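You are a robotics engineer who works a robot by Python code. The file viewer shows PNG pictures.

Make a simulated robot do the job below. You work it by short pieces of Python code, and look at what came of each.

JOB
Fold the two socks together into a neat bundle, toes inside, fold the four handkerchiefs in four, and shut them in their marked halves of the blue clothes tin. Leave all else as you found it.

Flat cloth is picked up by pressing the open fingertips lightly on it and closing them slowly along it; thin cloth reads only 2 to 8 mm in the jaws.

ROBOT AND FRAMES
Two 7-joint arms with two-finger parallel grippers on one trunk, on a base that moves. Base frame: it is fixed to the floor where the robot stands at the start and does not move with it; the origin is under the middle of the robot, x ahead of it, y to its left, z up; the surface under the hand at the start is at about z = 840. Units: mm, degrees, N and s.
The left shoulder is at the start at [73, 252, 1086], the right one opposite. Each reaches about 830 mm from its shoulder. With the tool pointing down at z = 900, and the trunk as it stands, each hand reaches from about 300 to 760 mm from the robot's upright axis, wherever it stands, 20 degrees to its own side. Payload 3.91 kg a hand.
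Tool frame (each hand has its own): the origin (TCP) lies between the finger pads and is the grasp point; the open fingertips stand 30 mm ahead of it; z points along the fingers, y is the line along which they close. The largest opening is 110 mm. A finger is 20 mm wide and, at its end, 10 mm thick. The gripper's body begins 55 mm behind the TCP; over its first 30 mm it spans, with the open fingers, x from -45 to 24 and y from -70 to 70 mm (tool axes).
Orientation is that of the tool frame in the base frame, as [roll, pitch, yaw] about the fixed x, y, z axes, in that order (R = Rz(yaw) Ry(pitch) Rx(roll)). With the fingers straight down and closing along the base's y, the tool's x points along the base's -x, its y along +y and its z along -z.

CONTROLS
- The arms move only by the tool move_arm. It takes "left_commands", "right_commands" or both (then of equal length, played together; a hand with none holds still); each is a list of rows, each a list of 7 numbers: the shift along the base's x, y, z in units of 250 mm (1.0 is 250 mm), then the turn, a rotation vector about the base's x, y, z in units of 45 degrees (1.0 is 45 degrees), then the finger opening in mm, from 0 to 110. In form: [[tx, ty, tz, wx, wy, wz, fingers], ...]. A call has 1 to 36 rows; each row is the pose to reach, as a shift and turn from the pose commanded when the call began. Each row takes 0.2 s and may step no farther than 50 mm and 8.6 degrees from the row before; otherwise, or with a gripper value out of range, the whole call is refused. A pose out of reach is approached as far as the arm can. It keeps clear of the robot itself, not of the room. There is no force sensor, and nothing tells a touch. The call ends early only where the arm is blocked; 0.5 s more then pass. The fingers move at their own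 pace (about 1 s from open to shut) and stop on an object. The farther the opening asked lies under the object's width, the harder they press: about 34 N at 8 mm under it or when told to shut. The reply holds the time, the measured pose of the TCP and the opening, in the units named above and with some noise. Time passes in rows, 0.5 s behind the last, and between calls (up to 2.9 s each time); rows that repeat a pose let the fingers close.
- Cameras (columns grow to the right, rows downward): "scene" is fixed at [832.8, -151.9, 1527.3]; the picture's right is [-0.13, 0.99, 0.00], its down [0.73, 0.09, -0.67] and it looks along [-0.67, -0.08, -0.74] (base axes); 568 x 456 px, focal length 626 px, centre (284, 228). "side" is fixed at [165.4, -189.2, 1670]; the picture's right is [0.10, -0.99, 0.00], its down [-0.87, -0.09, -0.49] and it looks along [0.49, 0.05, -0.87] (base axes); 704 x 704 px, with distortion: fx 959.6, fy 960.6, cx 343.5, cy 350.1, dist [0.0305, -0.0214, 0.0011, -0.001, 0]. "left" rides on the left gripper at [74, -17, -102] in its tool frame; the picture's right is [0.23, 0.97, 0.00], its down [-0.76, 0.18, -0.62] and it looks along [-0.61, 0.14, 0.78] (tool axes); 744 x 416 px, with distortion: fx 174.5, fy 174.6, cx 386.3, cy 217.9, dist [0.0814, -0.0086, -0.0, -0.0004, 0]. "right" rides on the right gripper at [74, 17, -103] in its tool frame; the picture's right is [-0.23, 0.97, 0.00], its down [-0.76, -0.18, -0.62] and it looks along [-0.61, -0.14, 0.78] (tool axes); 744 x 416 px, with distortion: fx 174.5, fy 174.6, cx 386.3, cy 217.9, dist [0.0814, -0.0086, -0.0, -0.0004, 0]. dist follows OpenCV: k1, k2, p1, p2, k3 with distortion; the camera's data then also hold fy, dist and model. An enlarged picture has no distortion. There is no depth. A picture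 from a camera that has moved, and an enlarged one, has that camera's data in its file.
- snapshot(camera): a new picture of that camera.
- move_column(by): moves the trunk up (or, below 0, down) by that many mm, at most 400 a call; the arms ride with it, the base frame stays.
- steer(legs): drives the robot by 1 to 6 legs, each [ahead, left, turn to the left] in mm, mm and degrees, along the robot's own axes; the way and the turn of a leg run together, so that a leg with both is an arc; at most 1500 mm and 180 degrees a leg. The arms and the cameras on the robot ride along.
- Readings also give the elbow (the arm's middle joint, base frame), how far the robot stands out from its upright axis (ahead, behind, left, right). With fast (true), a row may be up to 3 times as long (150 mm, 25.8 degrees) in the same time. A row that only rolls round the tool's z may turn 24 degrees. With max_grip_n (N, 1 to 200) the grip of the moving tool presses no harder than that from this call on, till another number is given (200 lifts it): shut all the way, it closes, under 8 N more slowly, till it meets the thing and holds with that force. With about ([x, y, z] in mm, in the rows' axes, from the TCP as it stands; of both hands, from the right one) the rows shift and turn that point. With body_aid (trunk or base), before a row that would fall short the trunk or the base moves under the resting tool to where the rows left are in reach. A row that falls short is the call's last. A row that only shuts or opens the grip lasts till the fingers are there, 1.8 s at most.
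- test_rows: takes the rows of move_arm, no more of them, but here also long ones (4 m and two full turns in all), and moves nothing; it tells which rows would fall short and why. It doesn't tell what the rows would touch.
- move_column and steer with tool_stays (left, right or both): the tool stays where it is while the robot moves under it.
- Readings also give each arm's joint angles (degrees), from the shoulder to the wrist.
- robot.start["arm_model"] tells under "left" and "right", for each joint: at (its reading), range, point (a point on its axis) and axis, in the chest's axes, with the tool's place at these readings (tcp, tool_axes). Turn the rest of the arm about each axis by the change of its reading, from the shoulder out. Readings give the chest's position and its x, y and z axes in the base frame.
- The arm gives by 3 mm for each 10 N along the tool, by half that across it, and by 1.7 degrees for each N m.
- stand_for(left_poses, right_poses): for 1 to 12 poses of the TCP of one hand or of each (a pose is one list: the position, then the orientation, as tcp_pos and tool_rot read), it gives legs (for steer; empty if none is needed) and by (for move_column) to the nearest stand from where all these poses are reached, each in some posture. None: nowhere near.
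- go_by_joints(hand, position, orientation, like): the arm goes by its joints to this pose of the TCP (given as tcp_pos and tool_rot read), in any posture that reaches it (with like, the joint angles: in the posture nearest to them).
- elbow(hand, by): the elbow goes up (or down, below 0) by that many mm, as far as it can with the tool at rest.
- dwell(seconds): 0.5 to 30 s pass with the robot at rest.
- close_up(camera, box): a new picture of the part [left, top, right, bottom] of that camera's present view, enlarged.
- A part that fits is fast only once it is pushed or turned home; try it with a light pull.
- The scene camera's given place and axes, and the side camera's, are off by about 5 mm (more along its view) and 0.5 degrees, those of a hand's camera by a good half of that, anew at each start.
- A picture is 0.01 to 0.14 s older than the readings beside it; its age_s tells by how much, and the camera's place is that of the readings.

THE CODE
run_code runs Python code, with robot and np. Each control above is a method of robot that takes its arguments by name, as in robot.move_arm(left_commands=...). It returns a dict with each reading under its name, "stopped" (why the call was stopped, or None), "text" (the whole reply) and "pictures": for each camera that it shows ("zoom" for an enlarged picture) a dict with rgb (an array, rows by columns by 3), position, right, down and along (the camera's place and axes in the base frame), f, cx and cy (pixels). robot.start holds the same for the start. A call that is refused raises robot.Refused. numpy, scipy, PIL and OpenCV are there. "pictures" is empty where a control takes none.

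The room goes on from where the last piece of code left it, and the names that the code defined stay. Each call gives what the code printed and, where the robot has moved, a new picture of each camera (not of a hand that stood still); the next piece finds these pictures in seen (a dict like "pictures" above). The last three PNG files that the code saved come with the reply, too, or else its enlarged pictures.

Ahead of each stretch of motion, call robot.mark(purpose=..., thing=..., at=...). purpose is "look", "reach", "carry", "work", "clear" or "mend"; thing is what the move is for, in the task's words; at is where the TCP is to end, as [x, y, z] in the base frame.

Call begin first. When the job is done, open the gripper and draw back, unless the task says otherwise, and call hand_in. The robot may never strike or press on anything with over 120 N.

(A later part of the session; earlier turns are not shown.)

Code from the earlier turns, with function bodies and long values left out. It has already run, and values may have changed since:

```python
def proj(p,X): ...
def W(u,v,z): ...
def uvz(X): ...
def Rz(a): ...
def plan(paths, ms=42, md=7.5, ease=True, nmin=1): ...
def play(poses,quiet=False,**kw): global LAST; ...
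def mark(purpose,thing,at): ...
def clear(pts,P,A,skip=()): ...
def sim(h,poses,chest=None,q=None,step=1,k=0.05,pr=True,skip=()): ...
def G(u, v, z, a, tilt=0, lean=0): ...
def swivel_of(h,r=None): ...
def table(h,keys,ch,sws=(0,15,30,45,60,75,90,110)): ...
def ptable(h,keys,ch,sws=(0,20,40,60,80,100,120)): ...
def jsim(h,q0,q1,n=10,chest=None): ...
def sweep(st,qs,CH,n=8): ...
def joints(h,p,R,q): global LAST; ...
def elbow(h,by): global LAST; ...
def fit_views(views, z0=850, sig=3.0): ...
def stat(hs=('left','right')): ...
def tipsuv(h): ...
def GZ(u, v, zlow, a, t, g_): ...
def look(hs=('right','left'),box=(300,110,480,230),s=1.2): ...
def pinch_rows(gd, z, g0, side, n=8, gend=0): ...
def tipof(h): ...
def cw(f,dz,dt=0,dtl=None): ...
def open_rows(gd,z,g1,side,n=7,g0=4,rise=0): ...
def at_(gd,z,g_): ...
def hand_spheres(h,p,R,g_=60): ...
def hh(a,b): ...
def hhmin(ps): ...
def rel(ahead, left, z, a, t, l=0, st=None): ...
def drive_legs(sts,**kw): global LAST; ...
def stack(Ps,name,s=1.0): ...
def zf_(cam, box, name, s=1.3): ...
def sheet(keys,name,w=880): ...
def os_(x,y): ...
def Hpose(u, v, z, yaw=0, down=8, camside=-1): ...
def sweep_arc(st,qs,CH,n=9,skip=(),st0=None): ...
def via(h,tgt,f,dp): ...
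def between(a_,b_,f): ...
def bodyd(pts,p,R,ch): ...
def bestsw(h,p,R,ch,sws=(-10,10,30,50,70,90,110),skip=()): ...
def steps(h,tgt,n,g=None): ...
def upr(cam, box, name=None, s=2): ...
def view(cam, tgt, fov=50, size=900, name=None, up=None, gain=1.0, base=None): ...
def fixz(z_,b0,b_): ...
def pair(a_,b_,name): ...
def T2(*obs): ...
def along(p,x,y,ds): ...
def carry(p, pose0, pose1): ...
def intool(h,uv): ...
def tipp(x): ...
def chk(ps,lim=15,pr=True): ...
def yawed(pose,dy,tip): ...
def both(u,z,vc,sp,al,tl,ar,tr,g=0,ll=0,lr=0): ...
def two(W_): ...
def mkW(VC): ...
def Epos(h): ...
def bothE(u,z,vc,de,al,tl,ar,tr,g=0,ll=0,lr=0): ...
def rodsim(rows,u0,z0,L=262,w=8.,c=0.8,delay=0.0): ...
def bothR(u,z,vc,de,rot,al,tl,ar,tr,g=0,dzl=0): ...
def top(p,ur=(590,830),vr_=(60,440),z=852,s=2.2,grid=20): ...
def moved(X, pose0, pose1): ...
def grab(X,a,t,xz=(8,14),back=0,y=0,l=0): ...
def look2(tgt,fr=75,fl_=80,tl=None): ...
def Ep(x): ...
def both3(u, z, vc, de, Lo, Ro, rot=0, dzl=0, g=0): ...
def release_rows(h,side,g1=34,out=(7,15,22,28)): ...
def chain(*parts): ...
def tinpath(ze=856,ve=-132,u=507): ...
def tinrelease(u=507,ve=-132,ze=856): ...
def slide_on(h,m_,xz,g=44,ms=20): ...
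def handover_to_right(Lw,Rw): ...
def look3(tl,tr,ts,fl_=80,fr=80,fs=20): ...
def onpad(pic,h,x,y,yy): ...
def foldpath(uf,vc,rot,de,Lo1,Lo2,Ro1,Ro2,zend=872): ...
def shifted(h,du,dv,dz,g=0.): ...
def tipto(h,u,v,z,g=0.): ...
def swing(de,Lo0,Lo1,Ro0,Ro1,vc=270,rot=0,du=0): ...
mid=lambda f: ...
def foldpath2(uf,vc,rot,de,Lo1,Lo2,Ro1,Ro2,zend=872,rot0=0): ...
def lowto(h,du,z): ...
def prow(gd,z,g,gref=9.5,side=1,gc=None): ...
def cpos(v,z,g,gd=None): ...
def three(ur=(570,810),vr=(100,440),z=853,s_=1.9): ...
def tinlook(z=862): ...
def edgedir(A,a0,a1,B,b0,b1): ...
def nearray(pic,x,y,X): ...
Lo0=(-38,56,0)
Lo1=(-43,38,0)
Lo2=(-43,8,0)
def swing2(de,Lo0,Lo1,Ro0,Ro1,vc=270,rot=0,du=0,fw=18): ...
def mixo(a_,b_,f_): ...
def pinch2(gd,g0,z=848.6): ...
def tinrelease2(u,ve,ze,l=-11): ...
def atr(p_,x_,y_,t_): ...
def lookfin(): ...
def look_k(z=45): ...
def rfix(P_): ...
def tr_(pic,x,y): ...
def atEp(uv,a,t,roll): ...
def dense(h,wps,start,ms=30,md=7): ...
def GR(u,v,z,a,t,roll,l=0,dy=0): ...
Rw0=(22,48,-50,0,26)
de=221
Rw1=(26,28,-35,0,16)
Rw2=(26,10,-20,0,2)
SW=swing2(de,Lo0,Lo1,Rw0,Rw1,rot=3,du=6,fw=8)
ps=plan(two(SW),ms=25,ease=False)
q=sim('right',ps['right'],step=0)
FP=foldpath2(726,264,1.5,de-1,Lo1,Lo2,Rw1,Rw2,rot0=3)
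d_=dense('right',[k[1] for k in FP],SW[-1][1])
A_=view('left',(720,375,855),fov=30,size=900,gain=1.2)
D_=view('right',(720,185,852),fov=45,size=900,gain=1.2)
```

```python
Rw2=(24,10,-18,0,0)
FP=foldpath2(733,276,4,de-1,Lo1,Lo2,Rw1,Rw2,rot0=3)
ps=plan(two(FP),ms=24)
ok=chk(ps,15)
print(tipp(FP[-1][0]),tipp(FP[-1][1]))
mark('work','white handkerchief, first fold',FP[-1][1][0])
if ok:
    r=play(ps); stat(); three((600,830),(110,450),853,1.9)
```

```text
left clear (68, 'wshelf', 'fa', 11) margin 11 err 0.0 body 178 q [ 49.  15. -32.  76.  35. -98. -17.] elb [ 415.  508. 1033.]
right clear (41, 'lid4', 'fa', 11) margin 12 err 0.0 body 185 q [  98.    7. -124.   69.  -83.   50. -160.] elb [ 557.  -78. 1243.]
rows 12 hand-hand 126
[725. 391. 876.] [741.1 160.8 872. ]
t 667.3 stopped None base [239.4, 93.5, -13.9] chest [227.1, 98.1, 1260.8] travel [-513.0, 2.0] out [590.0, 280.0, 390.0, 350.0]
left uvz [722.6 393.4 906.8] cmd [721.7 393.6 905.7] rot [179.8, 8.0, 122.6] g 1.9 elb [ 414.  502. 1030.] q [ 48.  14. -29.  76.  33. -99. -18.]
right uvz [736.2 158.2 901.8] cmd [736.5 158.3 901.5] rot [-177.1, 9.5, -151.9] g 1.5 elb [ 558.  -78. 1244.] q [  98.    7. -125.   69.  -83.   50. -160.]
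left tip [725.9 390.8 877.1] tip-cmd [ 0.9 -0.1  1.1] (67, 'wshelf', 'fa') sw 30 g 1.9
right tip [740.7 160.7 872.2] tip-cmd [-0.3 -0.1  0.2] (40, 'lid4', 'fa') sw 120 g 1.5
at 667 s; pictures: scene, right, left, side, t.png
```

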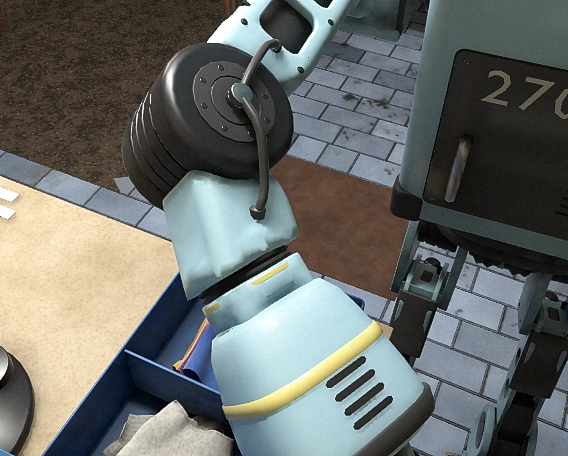

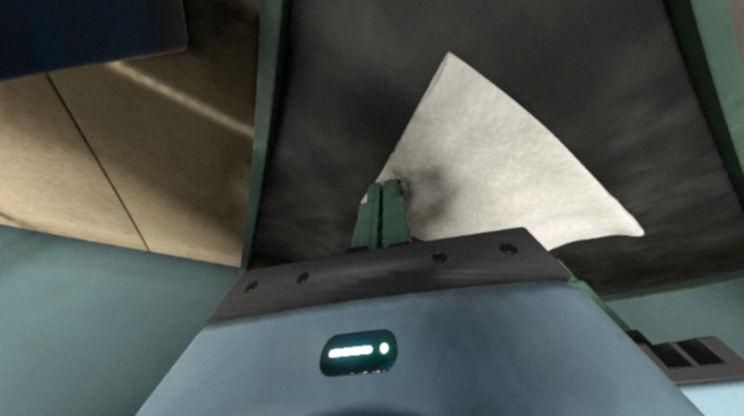

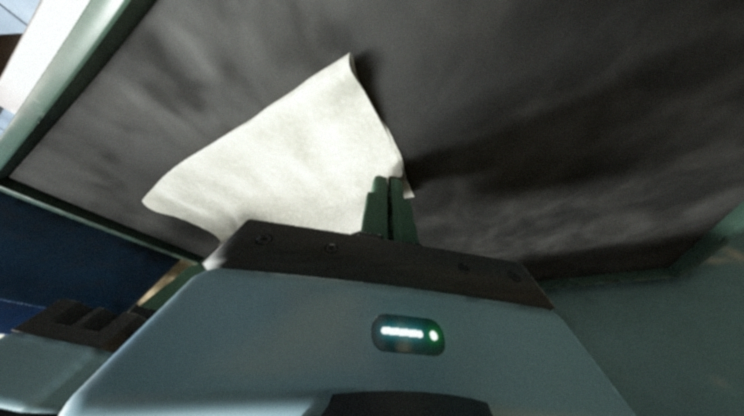

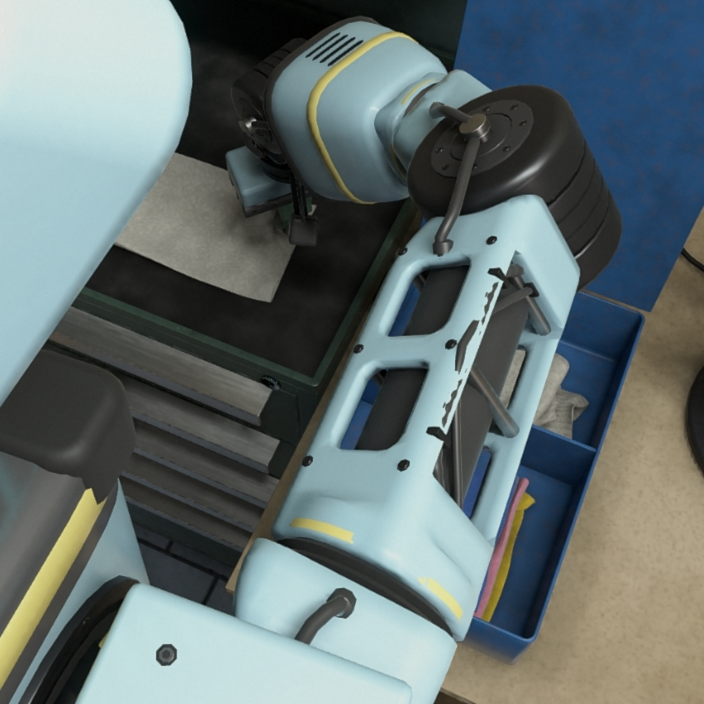

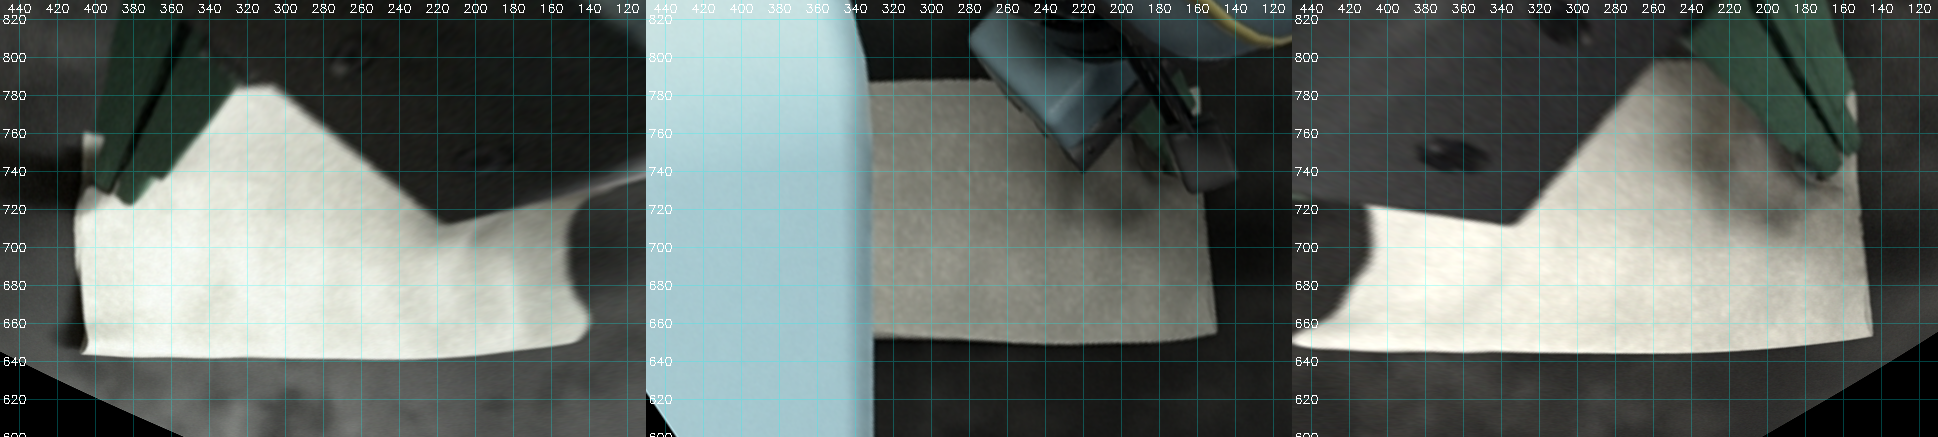

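```python
A_=view('left',(700,400,862),fov=65,size=900,gain=1.0); D_=view('right',(715,158,860),fov=65,size=900,gain=1.1); pair(A_,D_,'a.png')
A2=view('left',(700,160,862),fov=28,size=900,gain=1.0); S2=view('side',(720,165,860),fov=10,size=900,gain=1.2); pair(A2,S2,'b.png')
```

```text
at 667 s; pictures: a.png, b.png
```

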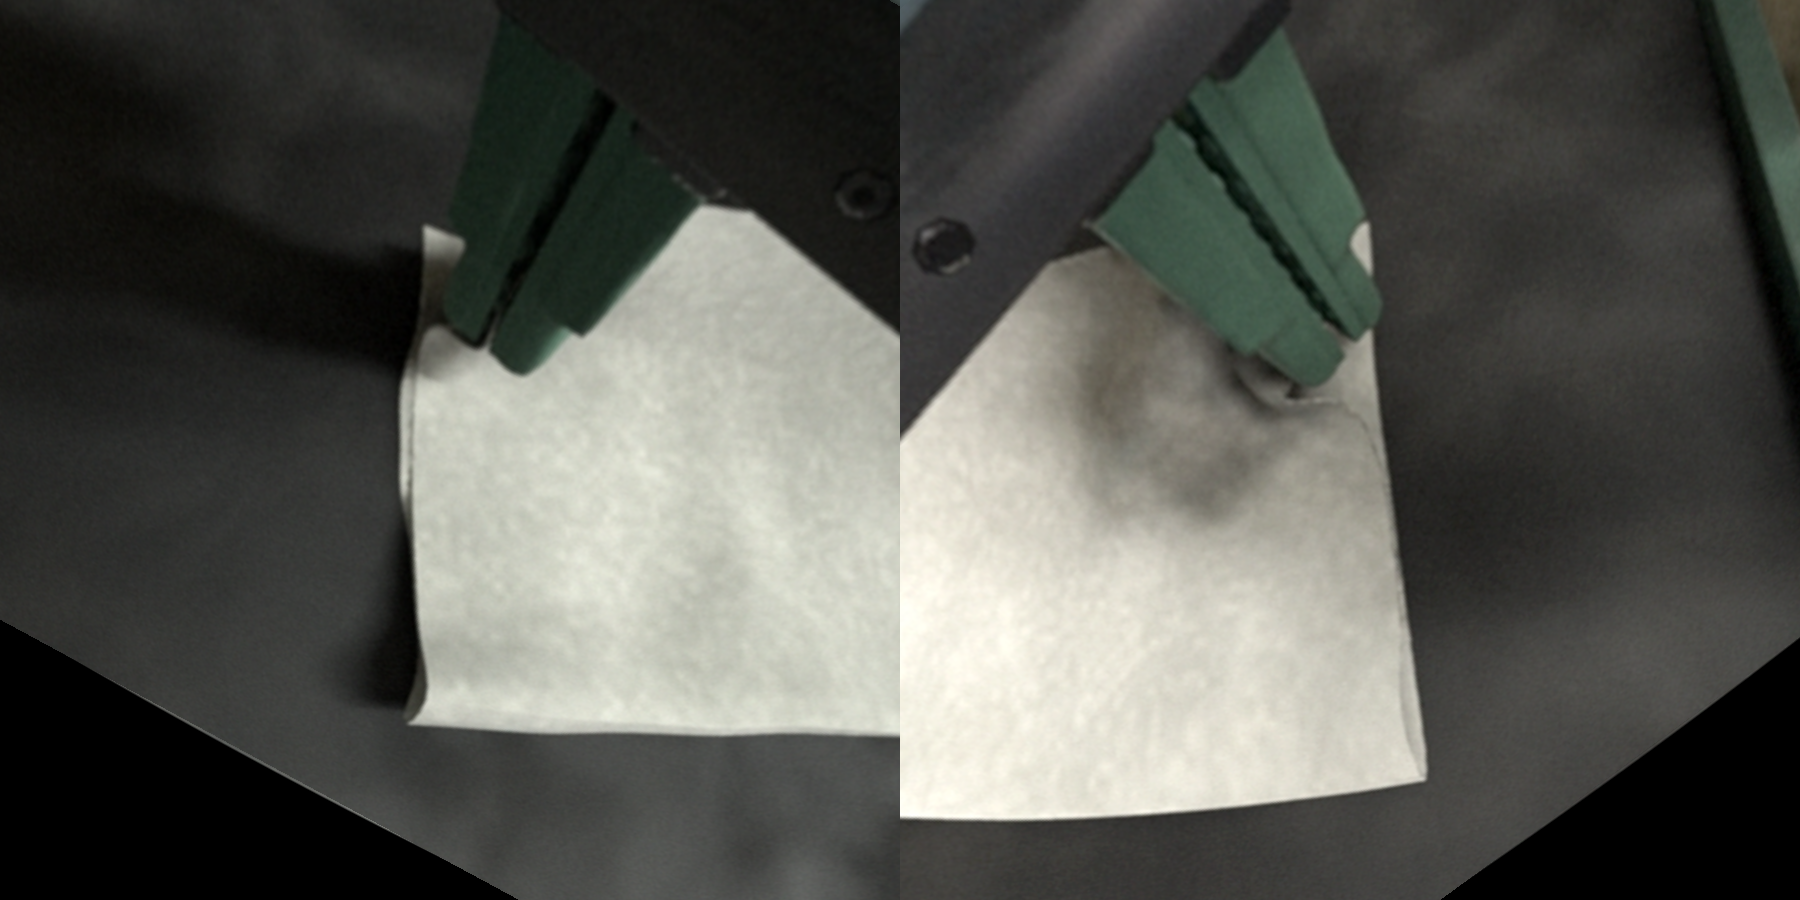

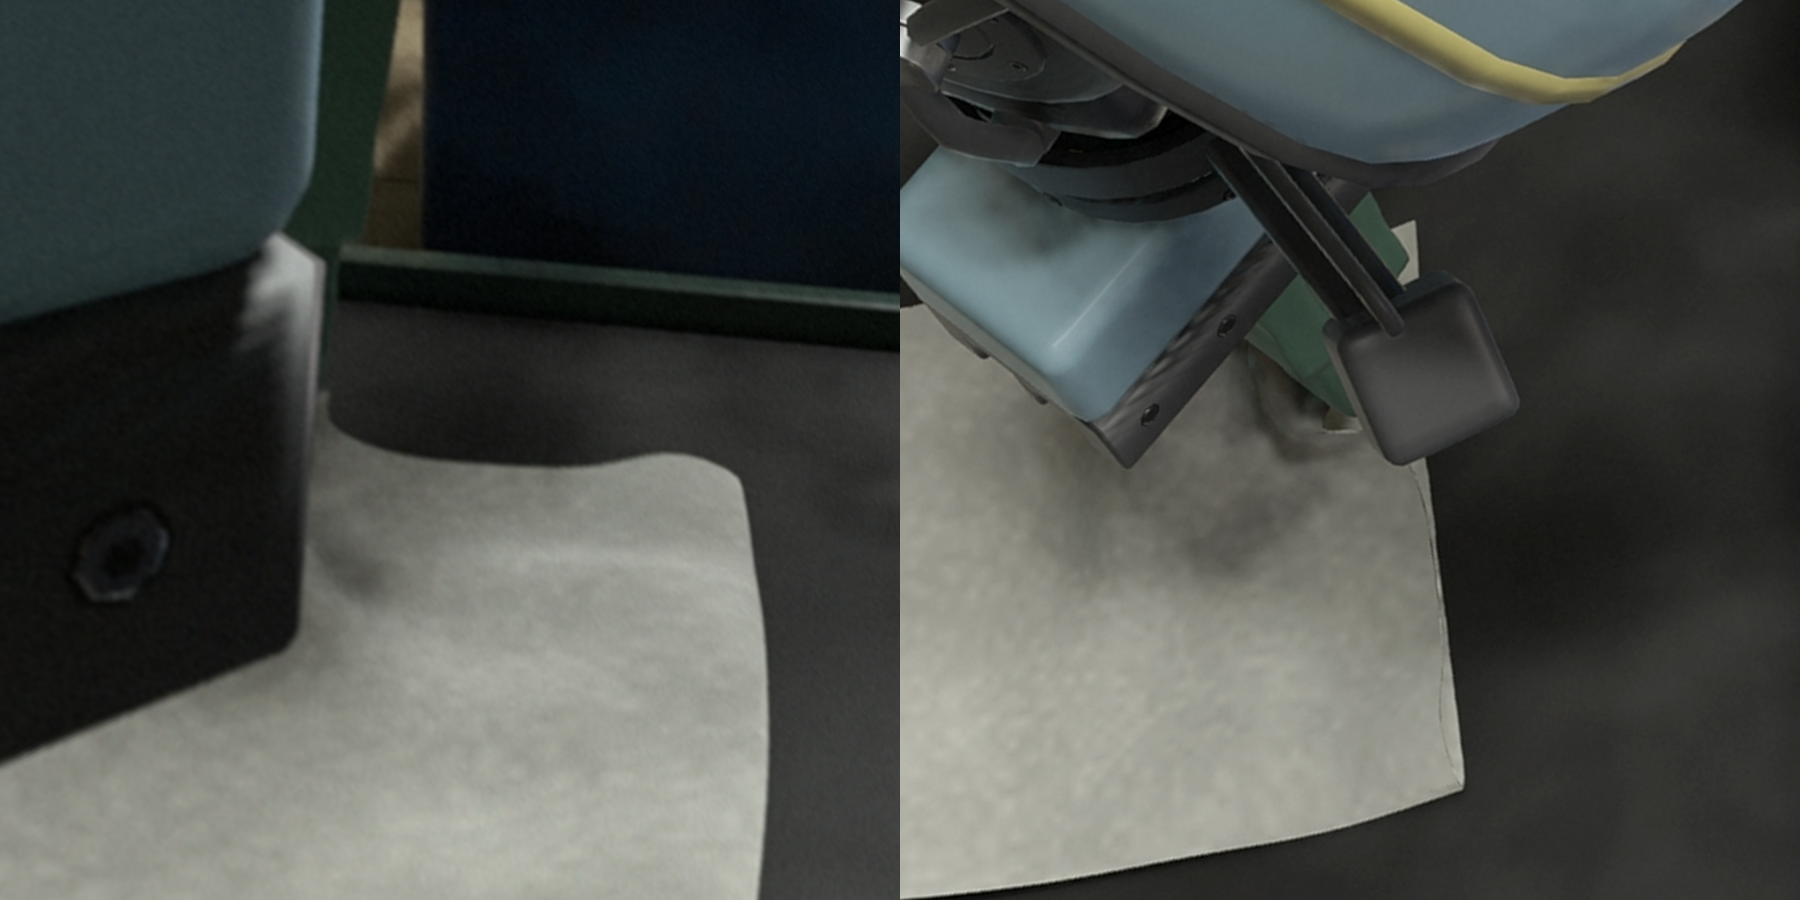

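```python
gm=dict(u=708,v=279,a=2,t=5)
ps=chain(lambda:plan({'left':[lowto('left',3,864)],'right':[lowto('right',6,860)]},ms=14),
 lambda:{'left':release_rows('left',1,32,(6,13,18,22)),'right':release_rows('right',-1,32,(6,13,18,22))},
 lambda:plan({'left':[(*GR(750,440,925,-42,14,0),32),(*GR(755,456,955,-40,22,0),32),(*GR(755,466,965,-38,26,0),32)],
              'right':[(*GR(735,160,915,20,7,-14),36),(*G(718,240,912,6,5),46),at_(gm,880,56)]},ms=26,md=7))
ok=chk(ps,15)
for x in ps['right'][:8]: print(tipp(x).round(0))
if ok:
    mark('clear','white handkerchief, let go of the first fold',ps['right'][5][0])
    k=6; r=play({h:ps[h][:k] for h in ps},quiet=True) if False else None
print(len(ps['right']))
```

```text
left clear (39, 'rpost', 'fa', 14) margin 16 err 0.0 body 214 q [ 48.  24. -17.  85.  45. -94. -24.] elb [ 397.  560. 1043.]
right clear (24, 'lid4', 'fa', 4) margin 6 err 0.0 body 207 q [  93.  -14. -121.   47.  -76.   63. -118.] elb [ 530.   42. 1219.]
rows 15 hand-hand 77
[747. 161. 860.]
[751. 157. 860.]
[756. 152. 861.]
[760. 148. 863.]
[763. 145. 874.]
[757. 149. 883.]
[745. 155. 900.]
[735. 162. 915.]
15
at 667 s; pictures: none, as the robot has not moved
```

```python
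ps=chain(lambda:plan({'left':[lowto('left',3,864)],'right':[lowto('right',6,860)]},ms=14),
 lambda:{'left':release_rows('left',1,32,(6,13,18,22)),'right':release_rows('right',-1,32,(6,13,16,18))},
 lambda:plan({'left':[(*GR(750,438,925,-42,14,0),32),(*GR(750,450,955,-40,22,0),32),(*GR(748,456,965,-38,26,0),32)],
              'right':[(*GR(738,165,915,20,7,-14),36),(*G(718,240,912,6,5),46),at_(gm,885,56)]},ms=26,md=7))
ok=chk(ps,15)
if ok:
    mark('clear','white handkerchief, let go of the first fold and go to its middle',ps['right'][-1][0])
    r=play(ps); stat(); P3=three((610,820),(110,450),853,1.9)
```

```text
left clear (42, 'wshelf', 'fa', 7) margin 16 err 0.0 body 214 q [ 47.  24. -17.  87.  44. -95. -23.] elb [ 393.  559. 1038.]
right clear (27, 'lid4', 'fa', 3) margin 7 err 0.0 body 208 q [  94.  -14. -121.   47.  -76.   63. -118.] elb [ 531.   41. 1223.]
rows 15 hand-hand 66
t 671.3 stopped None base [239.4, 93.5, -13.9] chest [226.7, 98.2, 1261.1] travel [-513.0, 2.0] out [600.0, 280.0, 440.0, 320.0]
left uvz [738.4 464.5 991.9] cmd [737.6 464.1 992. ] rot [179.8, 25.8, 123.6] g 31.6 elb [ 394.  554. 1036.] q [ 46.  23. -16.  87.  43. -96. -24.]
right uvz [704.8 278.8 915.7] cmd [705.4 278.9 915.8] rot [179.7, 5.2, 164.0] g 55.9 elb [ 532.   38. 1224.] q [  94.  -13. -121.   48.  -76.   63. -117.]
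left tip [748.7 456.5 964.9] tip-cmd [ 0.7  0.5 -0.1] (46, 'rpost', 'fa') sw 28 g 31.6
right tip [707.5 279.  885.8] tip-cmd [-0.5  0.  -0. ] (75, 'wshelf', 'fa') sw 117 g 55.9
at 671 s; pictures: scene, right, left, side, t.png
```

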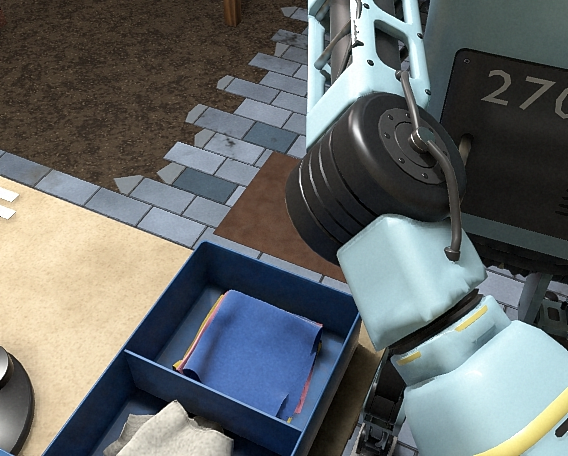

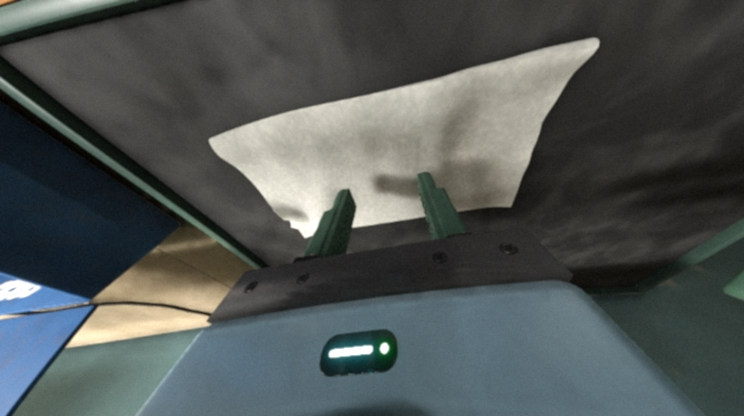

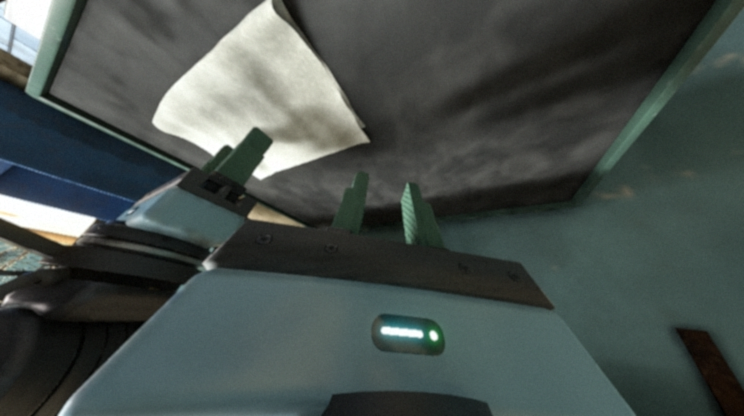

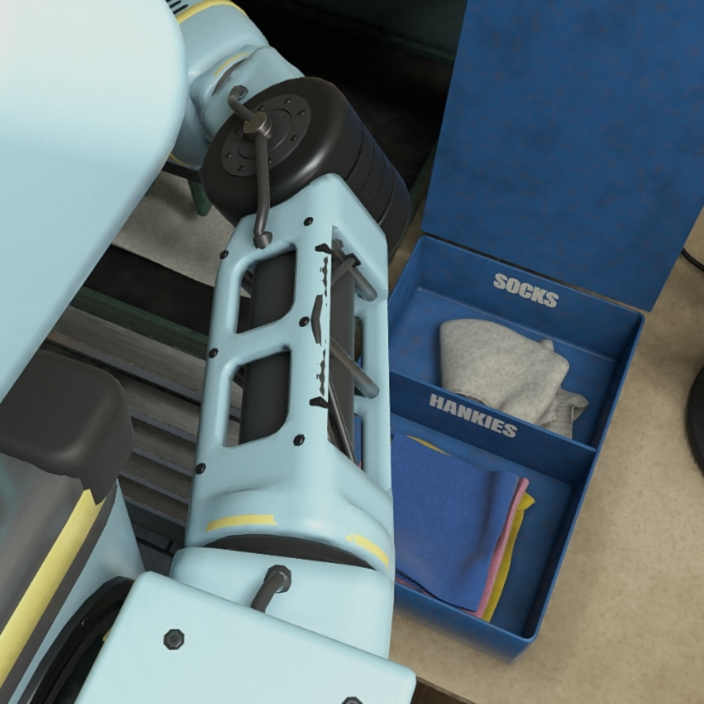

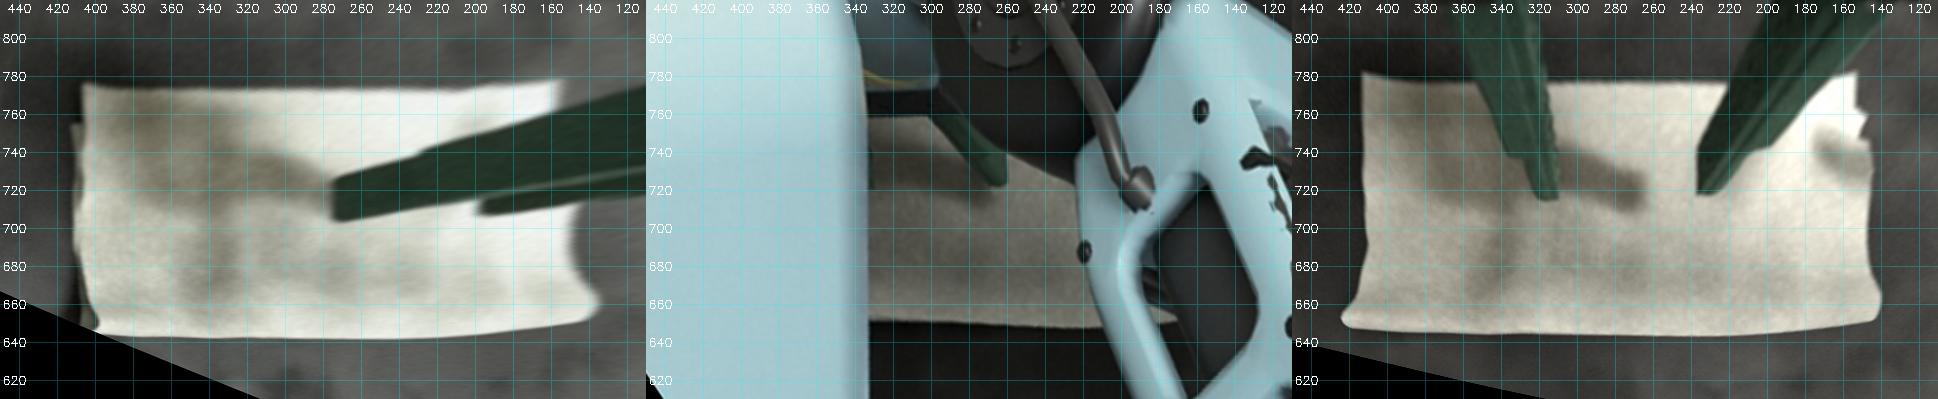

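```python
D_=view('right',(745,165,856),fov=30,size=900,gain=0.9); A_=view('left',(730,385,856),fov=60,size=900,gain=1.0); pair(A_,D_,'a.png')
A2=view('left',(760,190,856),fov=22,size=900,gain=0.8); D2=view('right',(705,390,856),fov=55,size=900,gain=1.0); pair(A2,D2,'b.png')
```

```text
at 671 s; pictures: a.png, b.png
```

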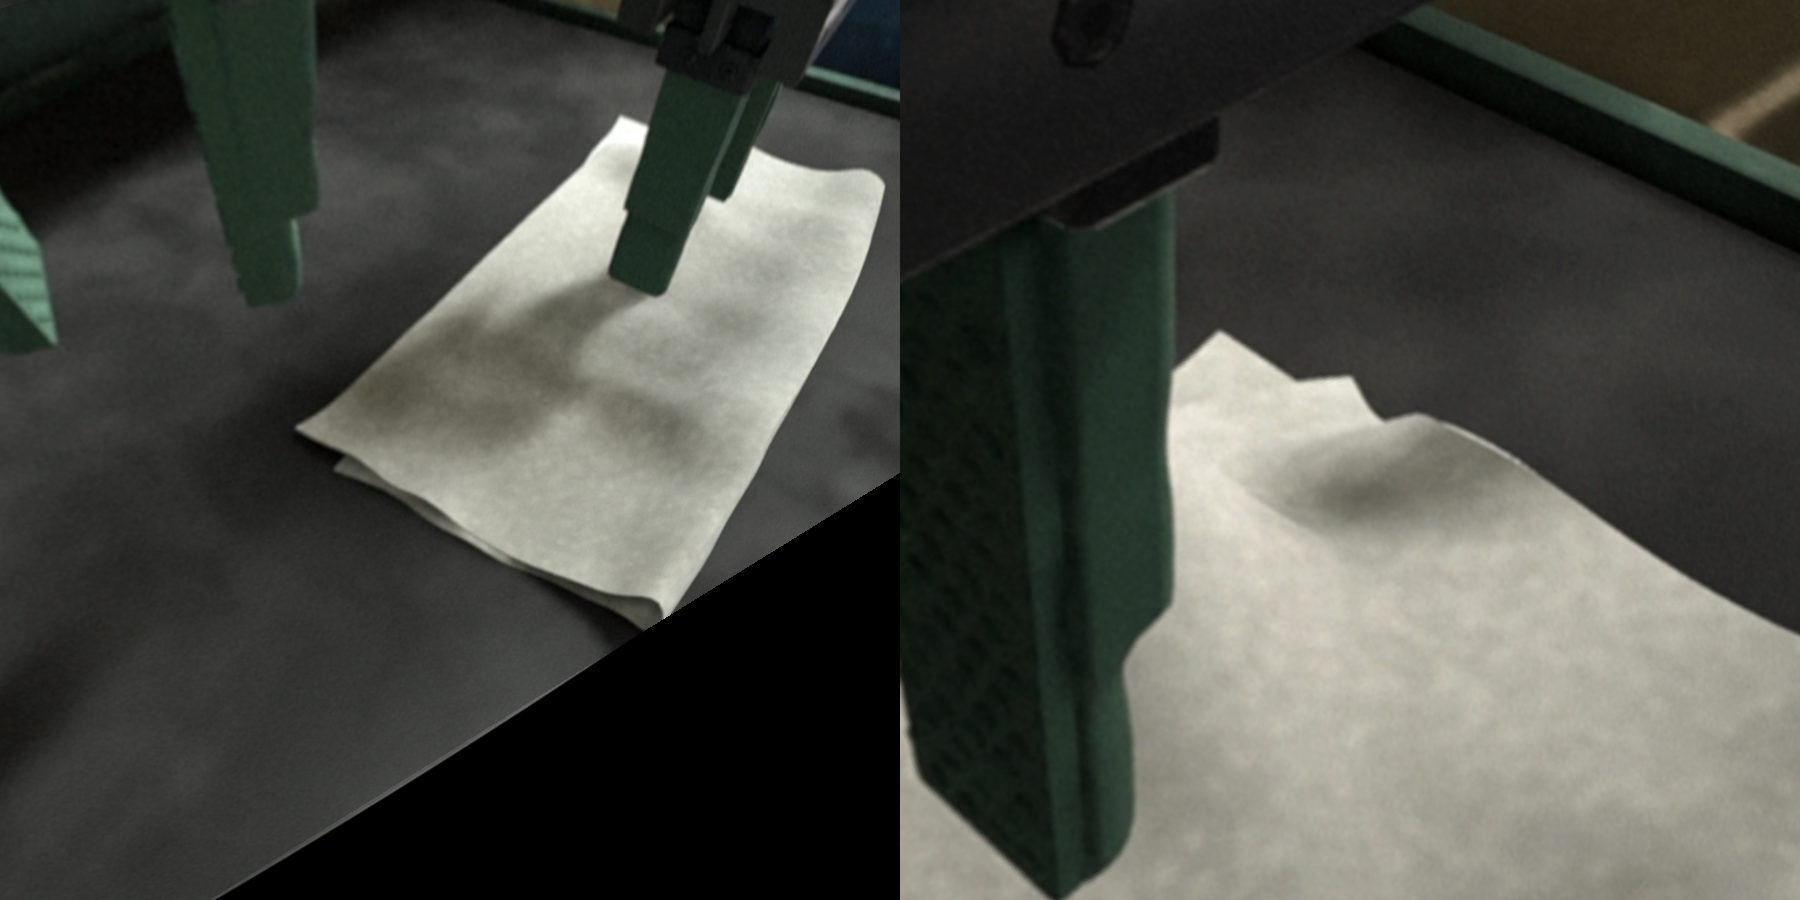

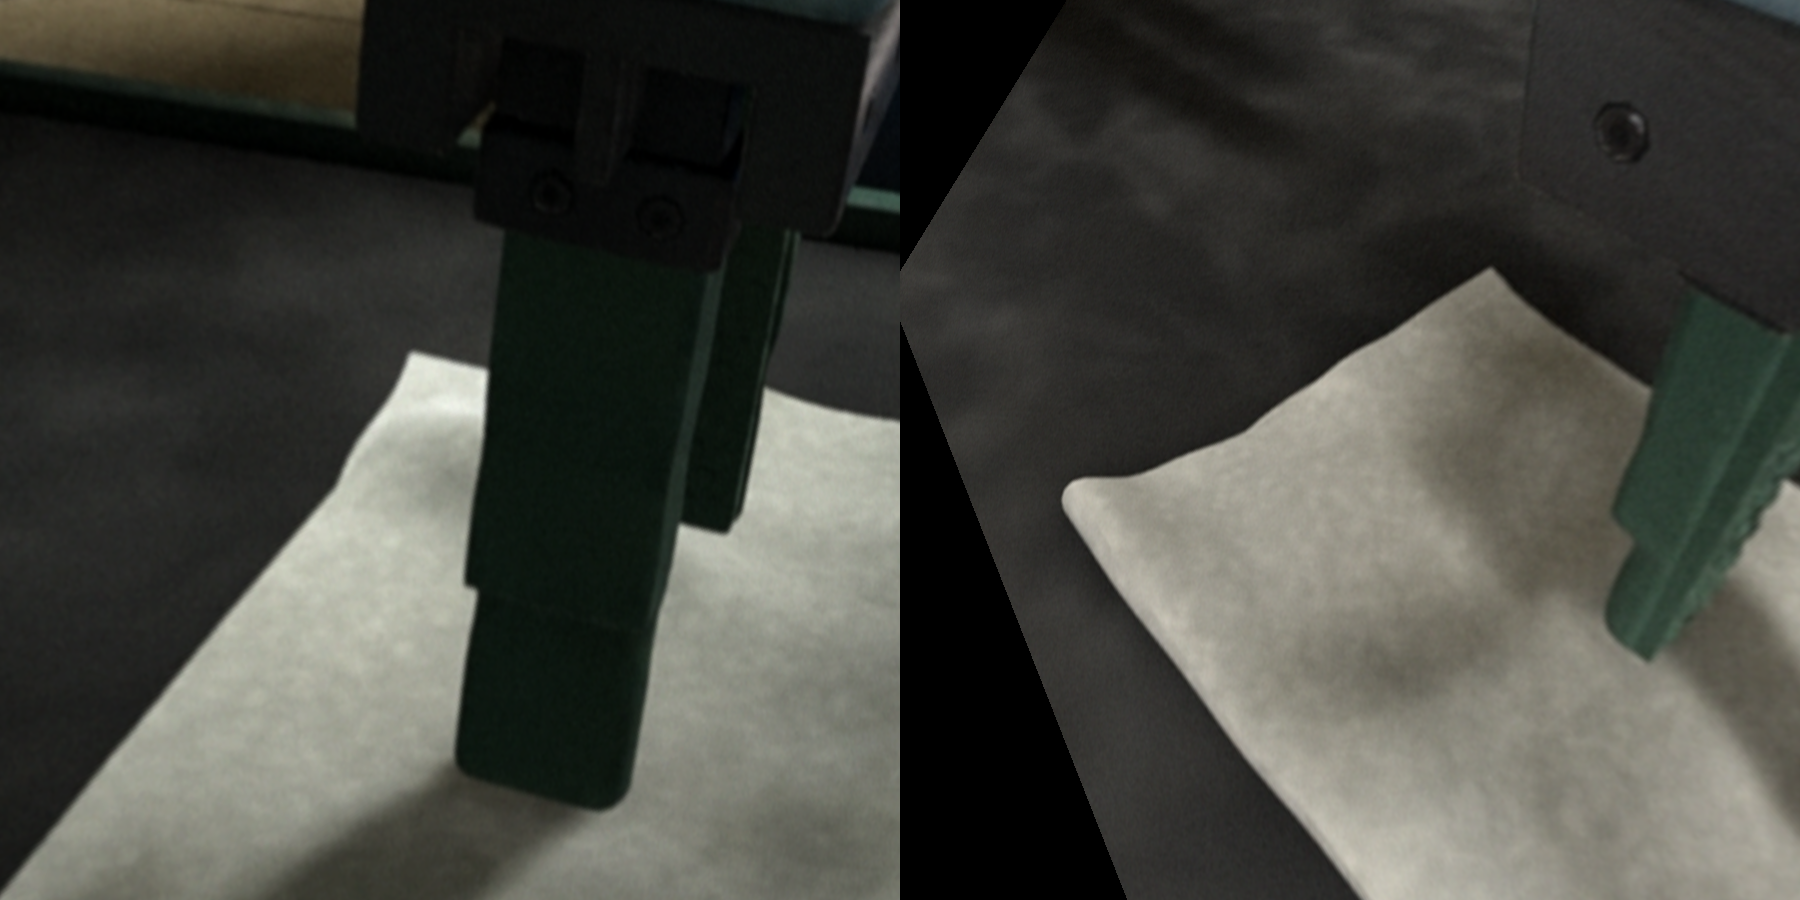

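```python
gm=dict(u=708,v=280.5,a=2,t=5)
rows=[at_(gm,868,56)]+pinch2(gm,56)
ps={'right':rows}
if chk(ps,15):
    mark('reach','white handkerchief, pinch the middle of the strip',rows[-1][0])
    r=play(ps,max_grip_n=200); stat(('right',))
    A_=view('left',(708,285,862),fov=35,size=900,gain=1.0); D_=view('right',(708,280,858),fov=75,size=900,gain=1.0); pair(A_,D_,'a.png')
```

```text
right clear (81, 'wshelf', 'fa', 0) margin 7 err 0.0 body 203 q [  86.  -15. -115.   41.  -85.   65. -120.] elb [ 521.   48. 1185.]
rows 14 hand-hand 64
t 675.8 stopped None base [239.4, 93.5, -13.9] chest [226.2, 98.2, 1261.3] travel [-513.0, 2.0] out [600.0, 280.0, 440.0, 320.0]
right uvz [705.1 280.  883.1] cmd [705.4 280.4 881.1] rot [179.8, 5.3, 164.0] g 2.6 elb [ 522.   48. 1192.] q [  88.  -15. -119.   42.  -81.   63. -120.]
right tip [707.9 280.3 853.2] tip-cmd [-0.1 -0.2  2.1] (91, 'wshelf', 'fa') sw 112 g 2.6
at 676 s; pictures: scene, right, side, a.png
```

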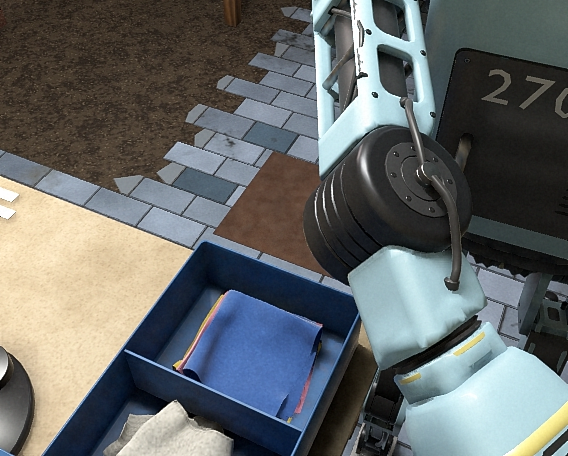

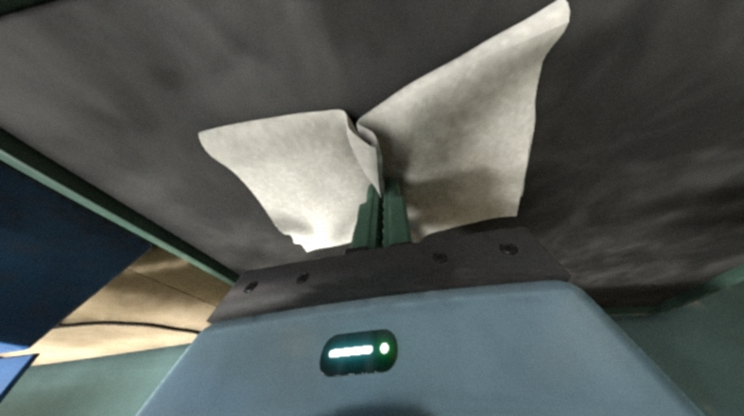

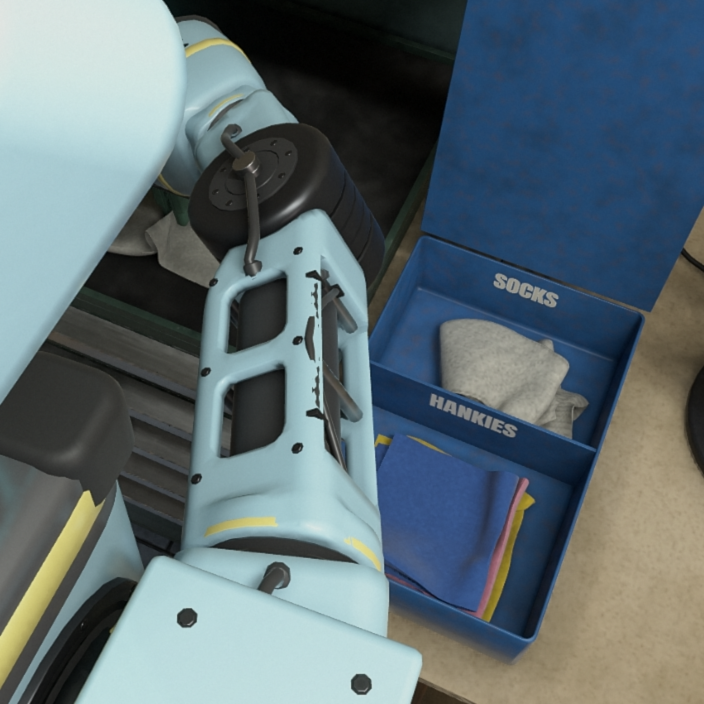

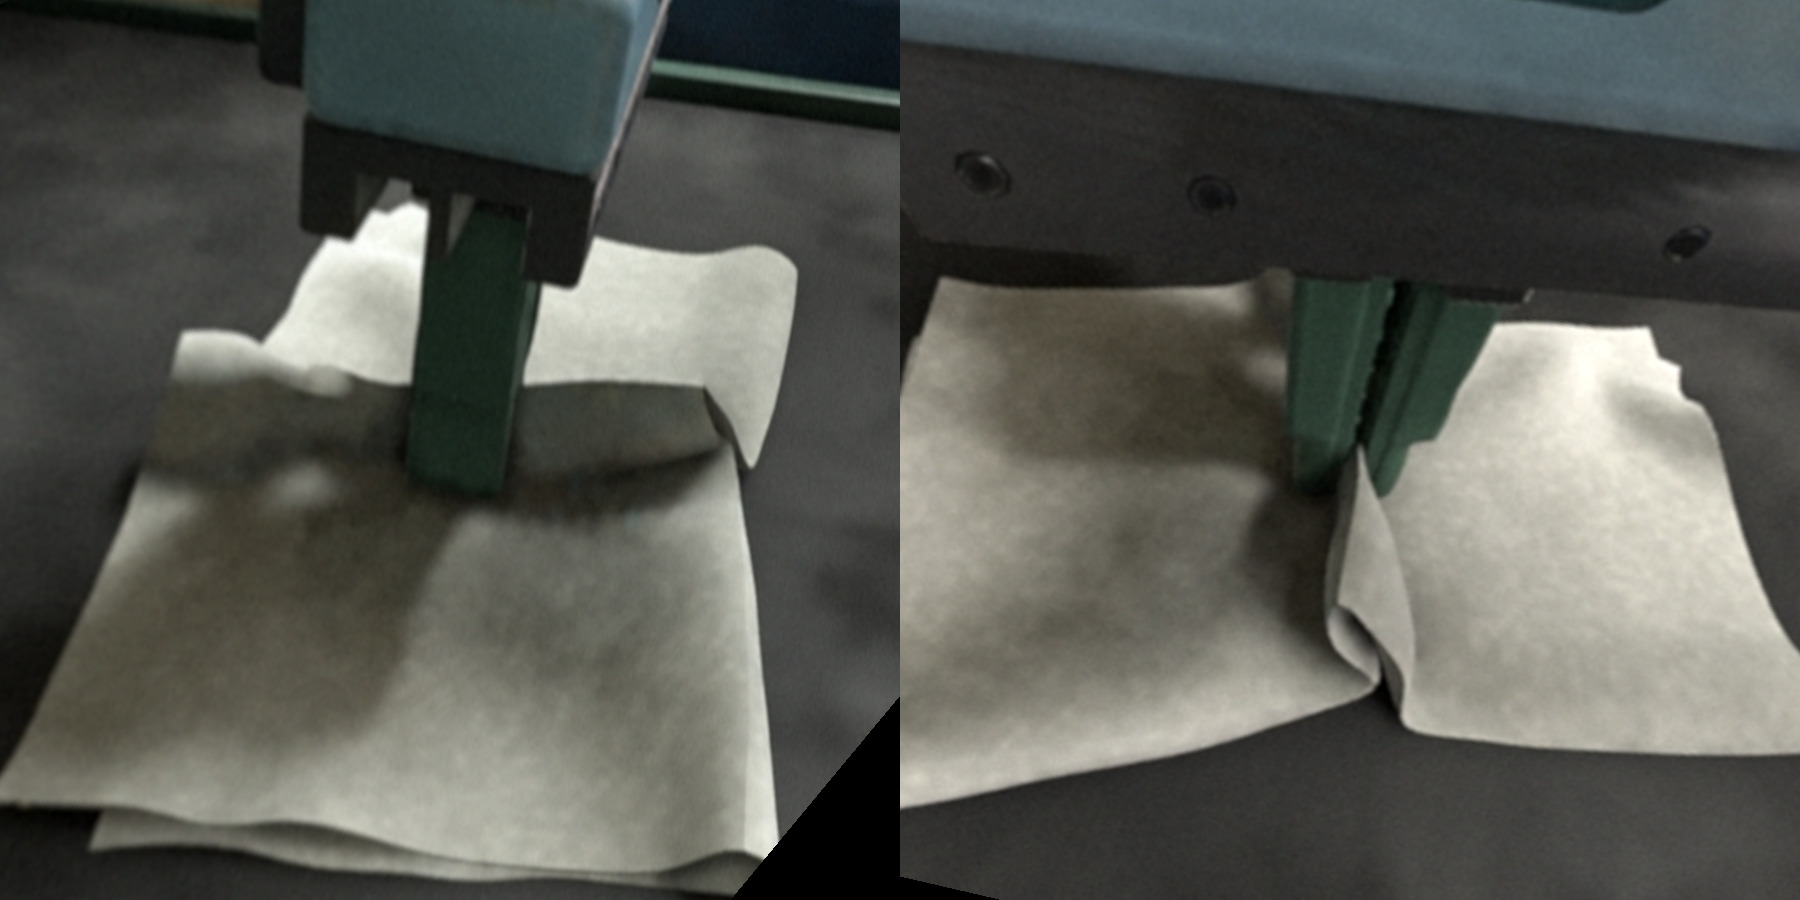

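```python
ps=plan({'right':[at_(gm,912,0)]},ms=18)
if chk(ps,15):
    mark('carry','white handkerchief, lift it by its middle',ps['right'][-1][0])
    r=play(ps); stat(('right',))
    A_=view('left',(708,290,880),fov=40,size=900,gain=1.0); D_=view('right',(708,280,878),fov=75,size=900,gain=1.0); pair(A_,D_,'a.png')
Sc=view('scene',(505,-85,880),fov=22,size=900,gain=1.3); Sd=view('side',(505,-85,880),fov=17,size=900,gain=1.3); pair(Sc,Sd,'b.png')
```

```text
right clear (64, 'wshelf', 'fa', 4) margin 8 err 0.0 body 205 q [  95.  -12. -115.   50.  -81.   68. -116.] elb [ 535.   32. 1231.]
rows 5 hand-hand 64
t 677.3 stopped None base [239.4, 93.5, -13.9] chest [226.5, 98.2, 1261.3] travel [-513.0, 2.0] out [600.0, 280.0, 440.0, 320.0]
right uvz [704.4 279.8 942.5] cmd [705.4 280.4 942.8] rot [179.8, 5.2, 164.0] g 2.6 elb [ 537.   30. 1235.] q [  95.  -11. -116.   51.  -80.   66. -116.]
right tip [707.2 280.  912.6] tip-cmd [-0.8 -0.5 -0.2] (66, 'wshelf', 'fa') sw 113 g 2.6
at 677 s; pictures: scene, right, side, a.png, b.png
```

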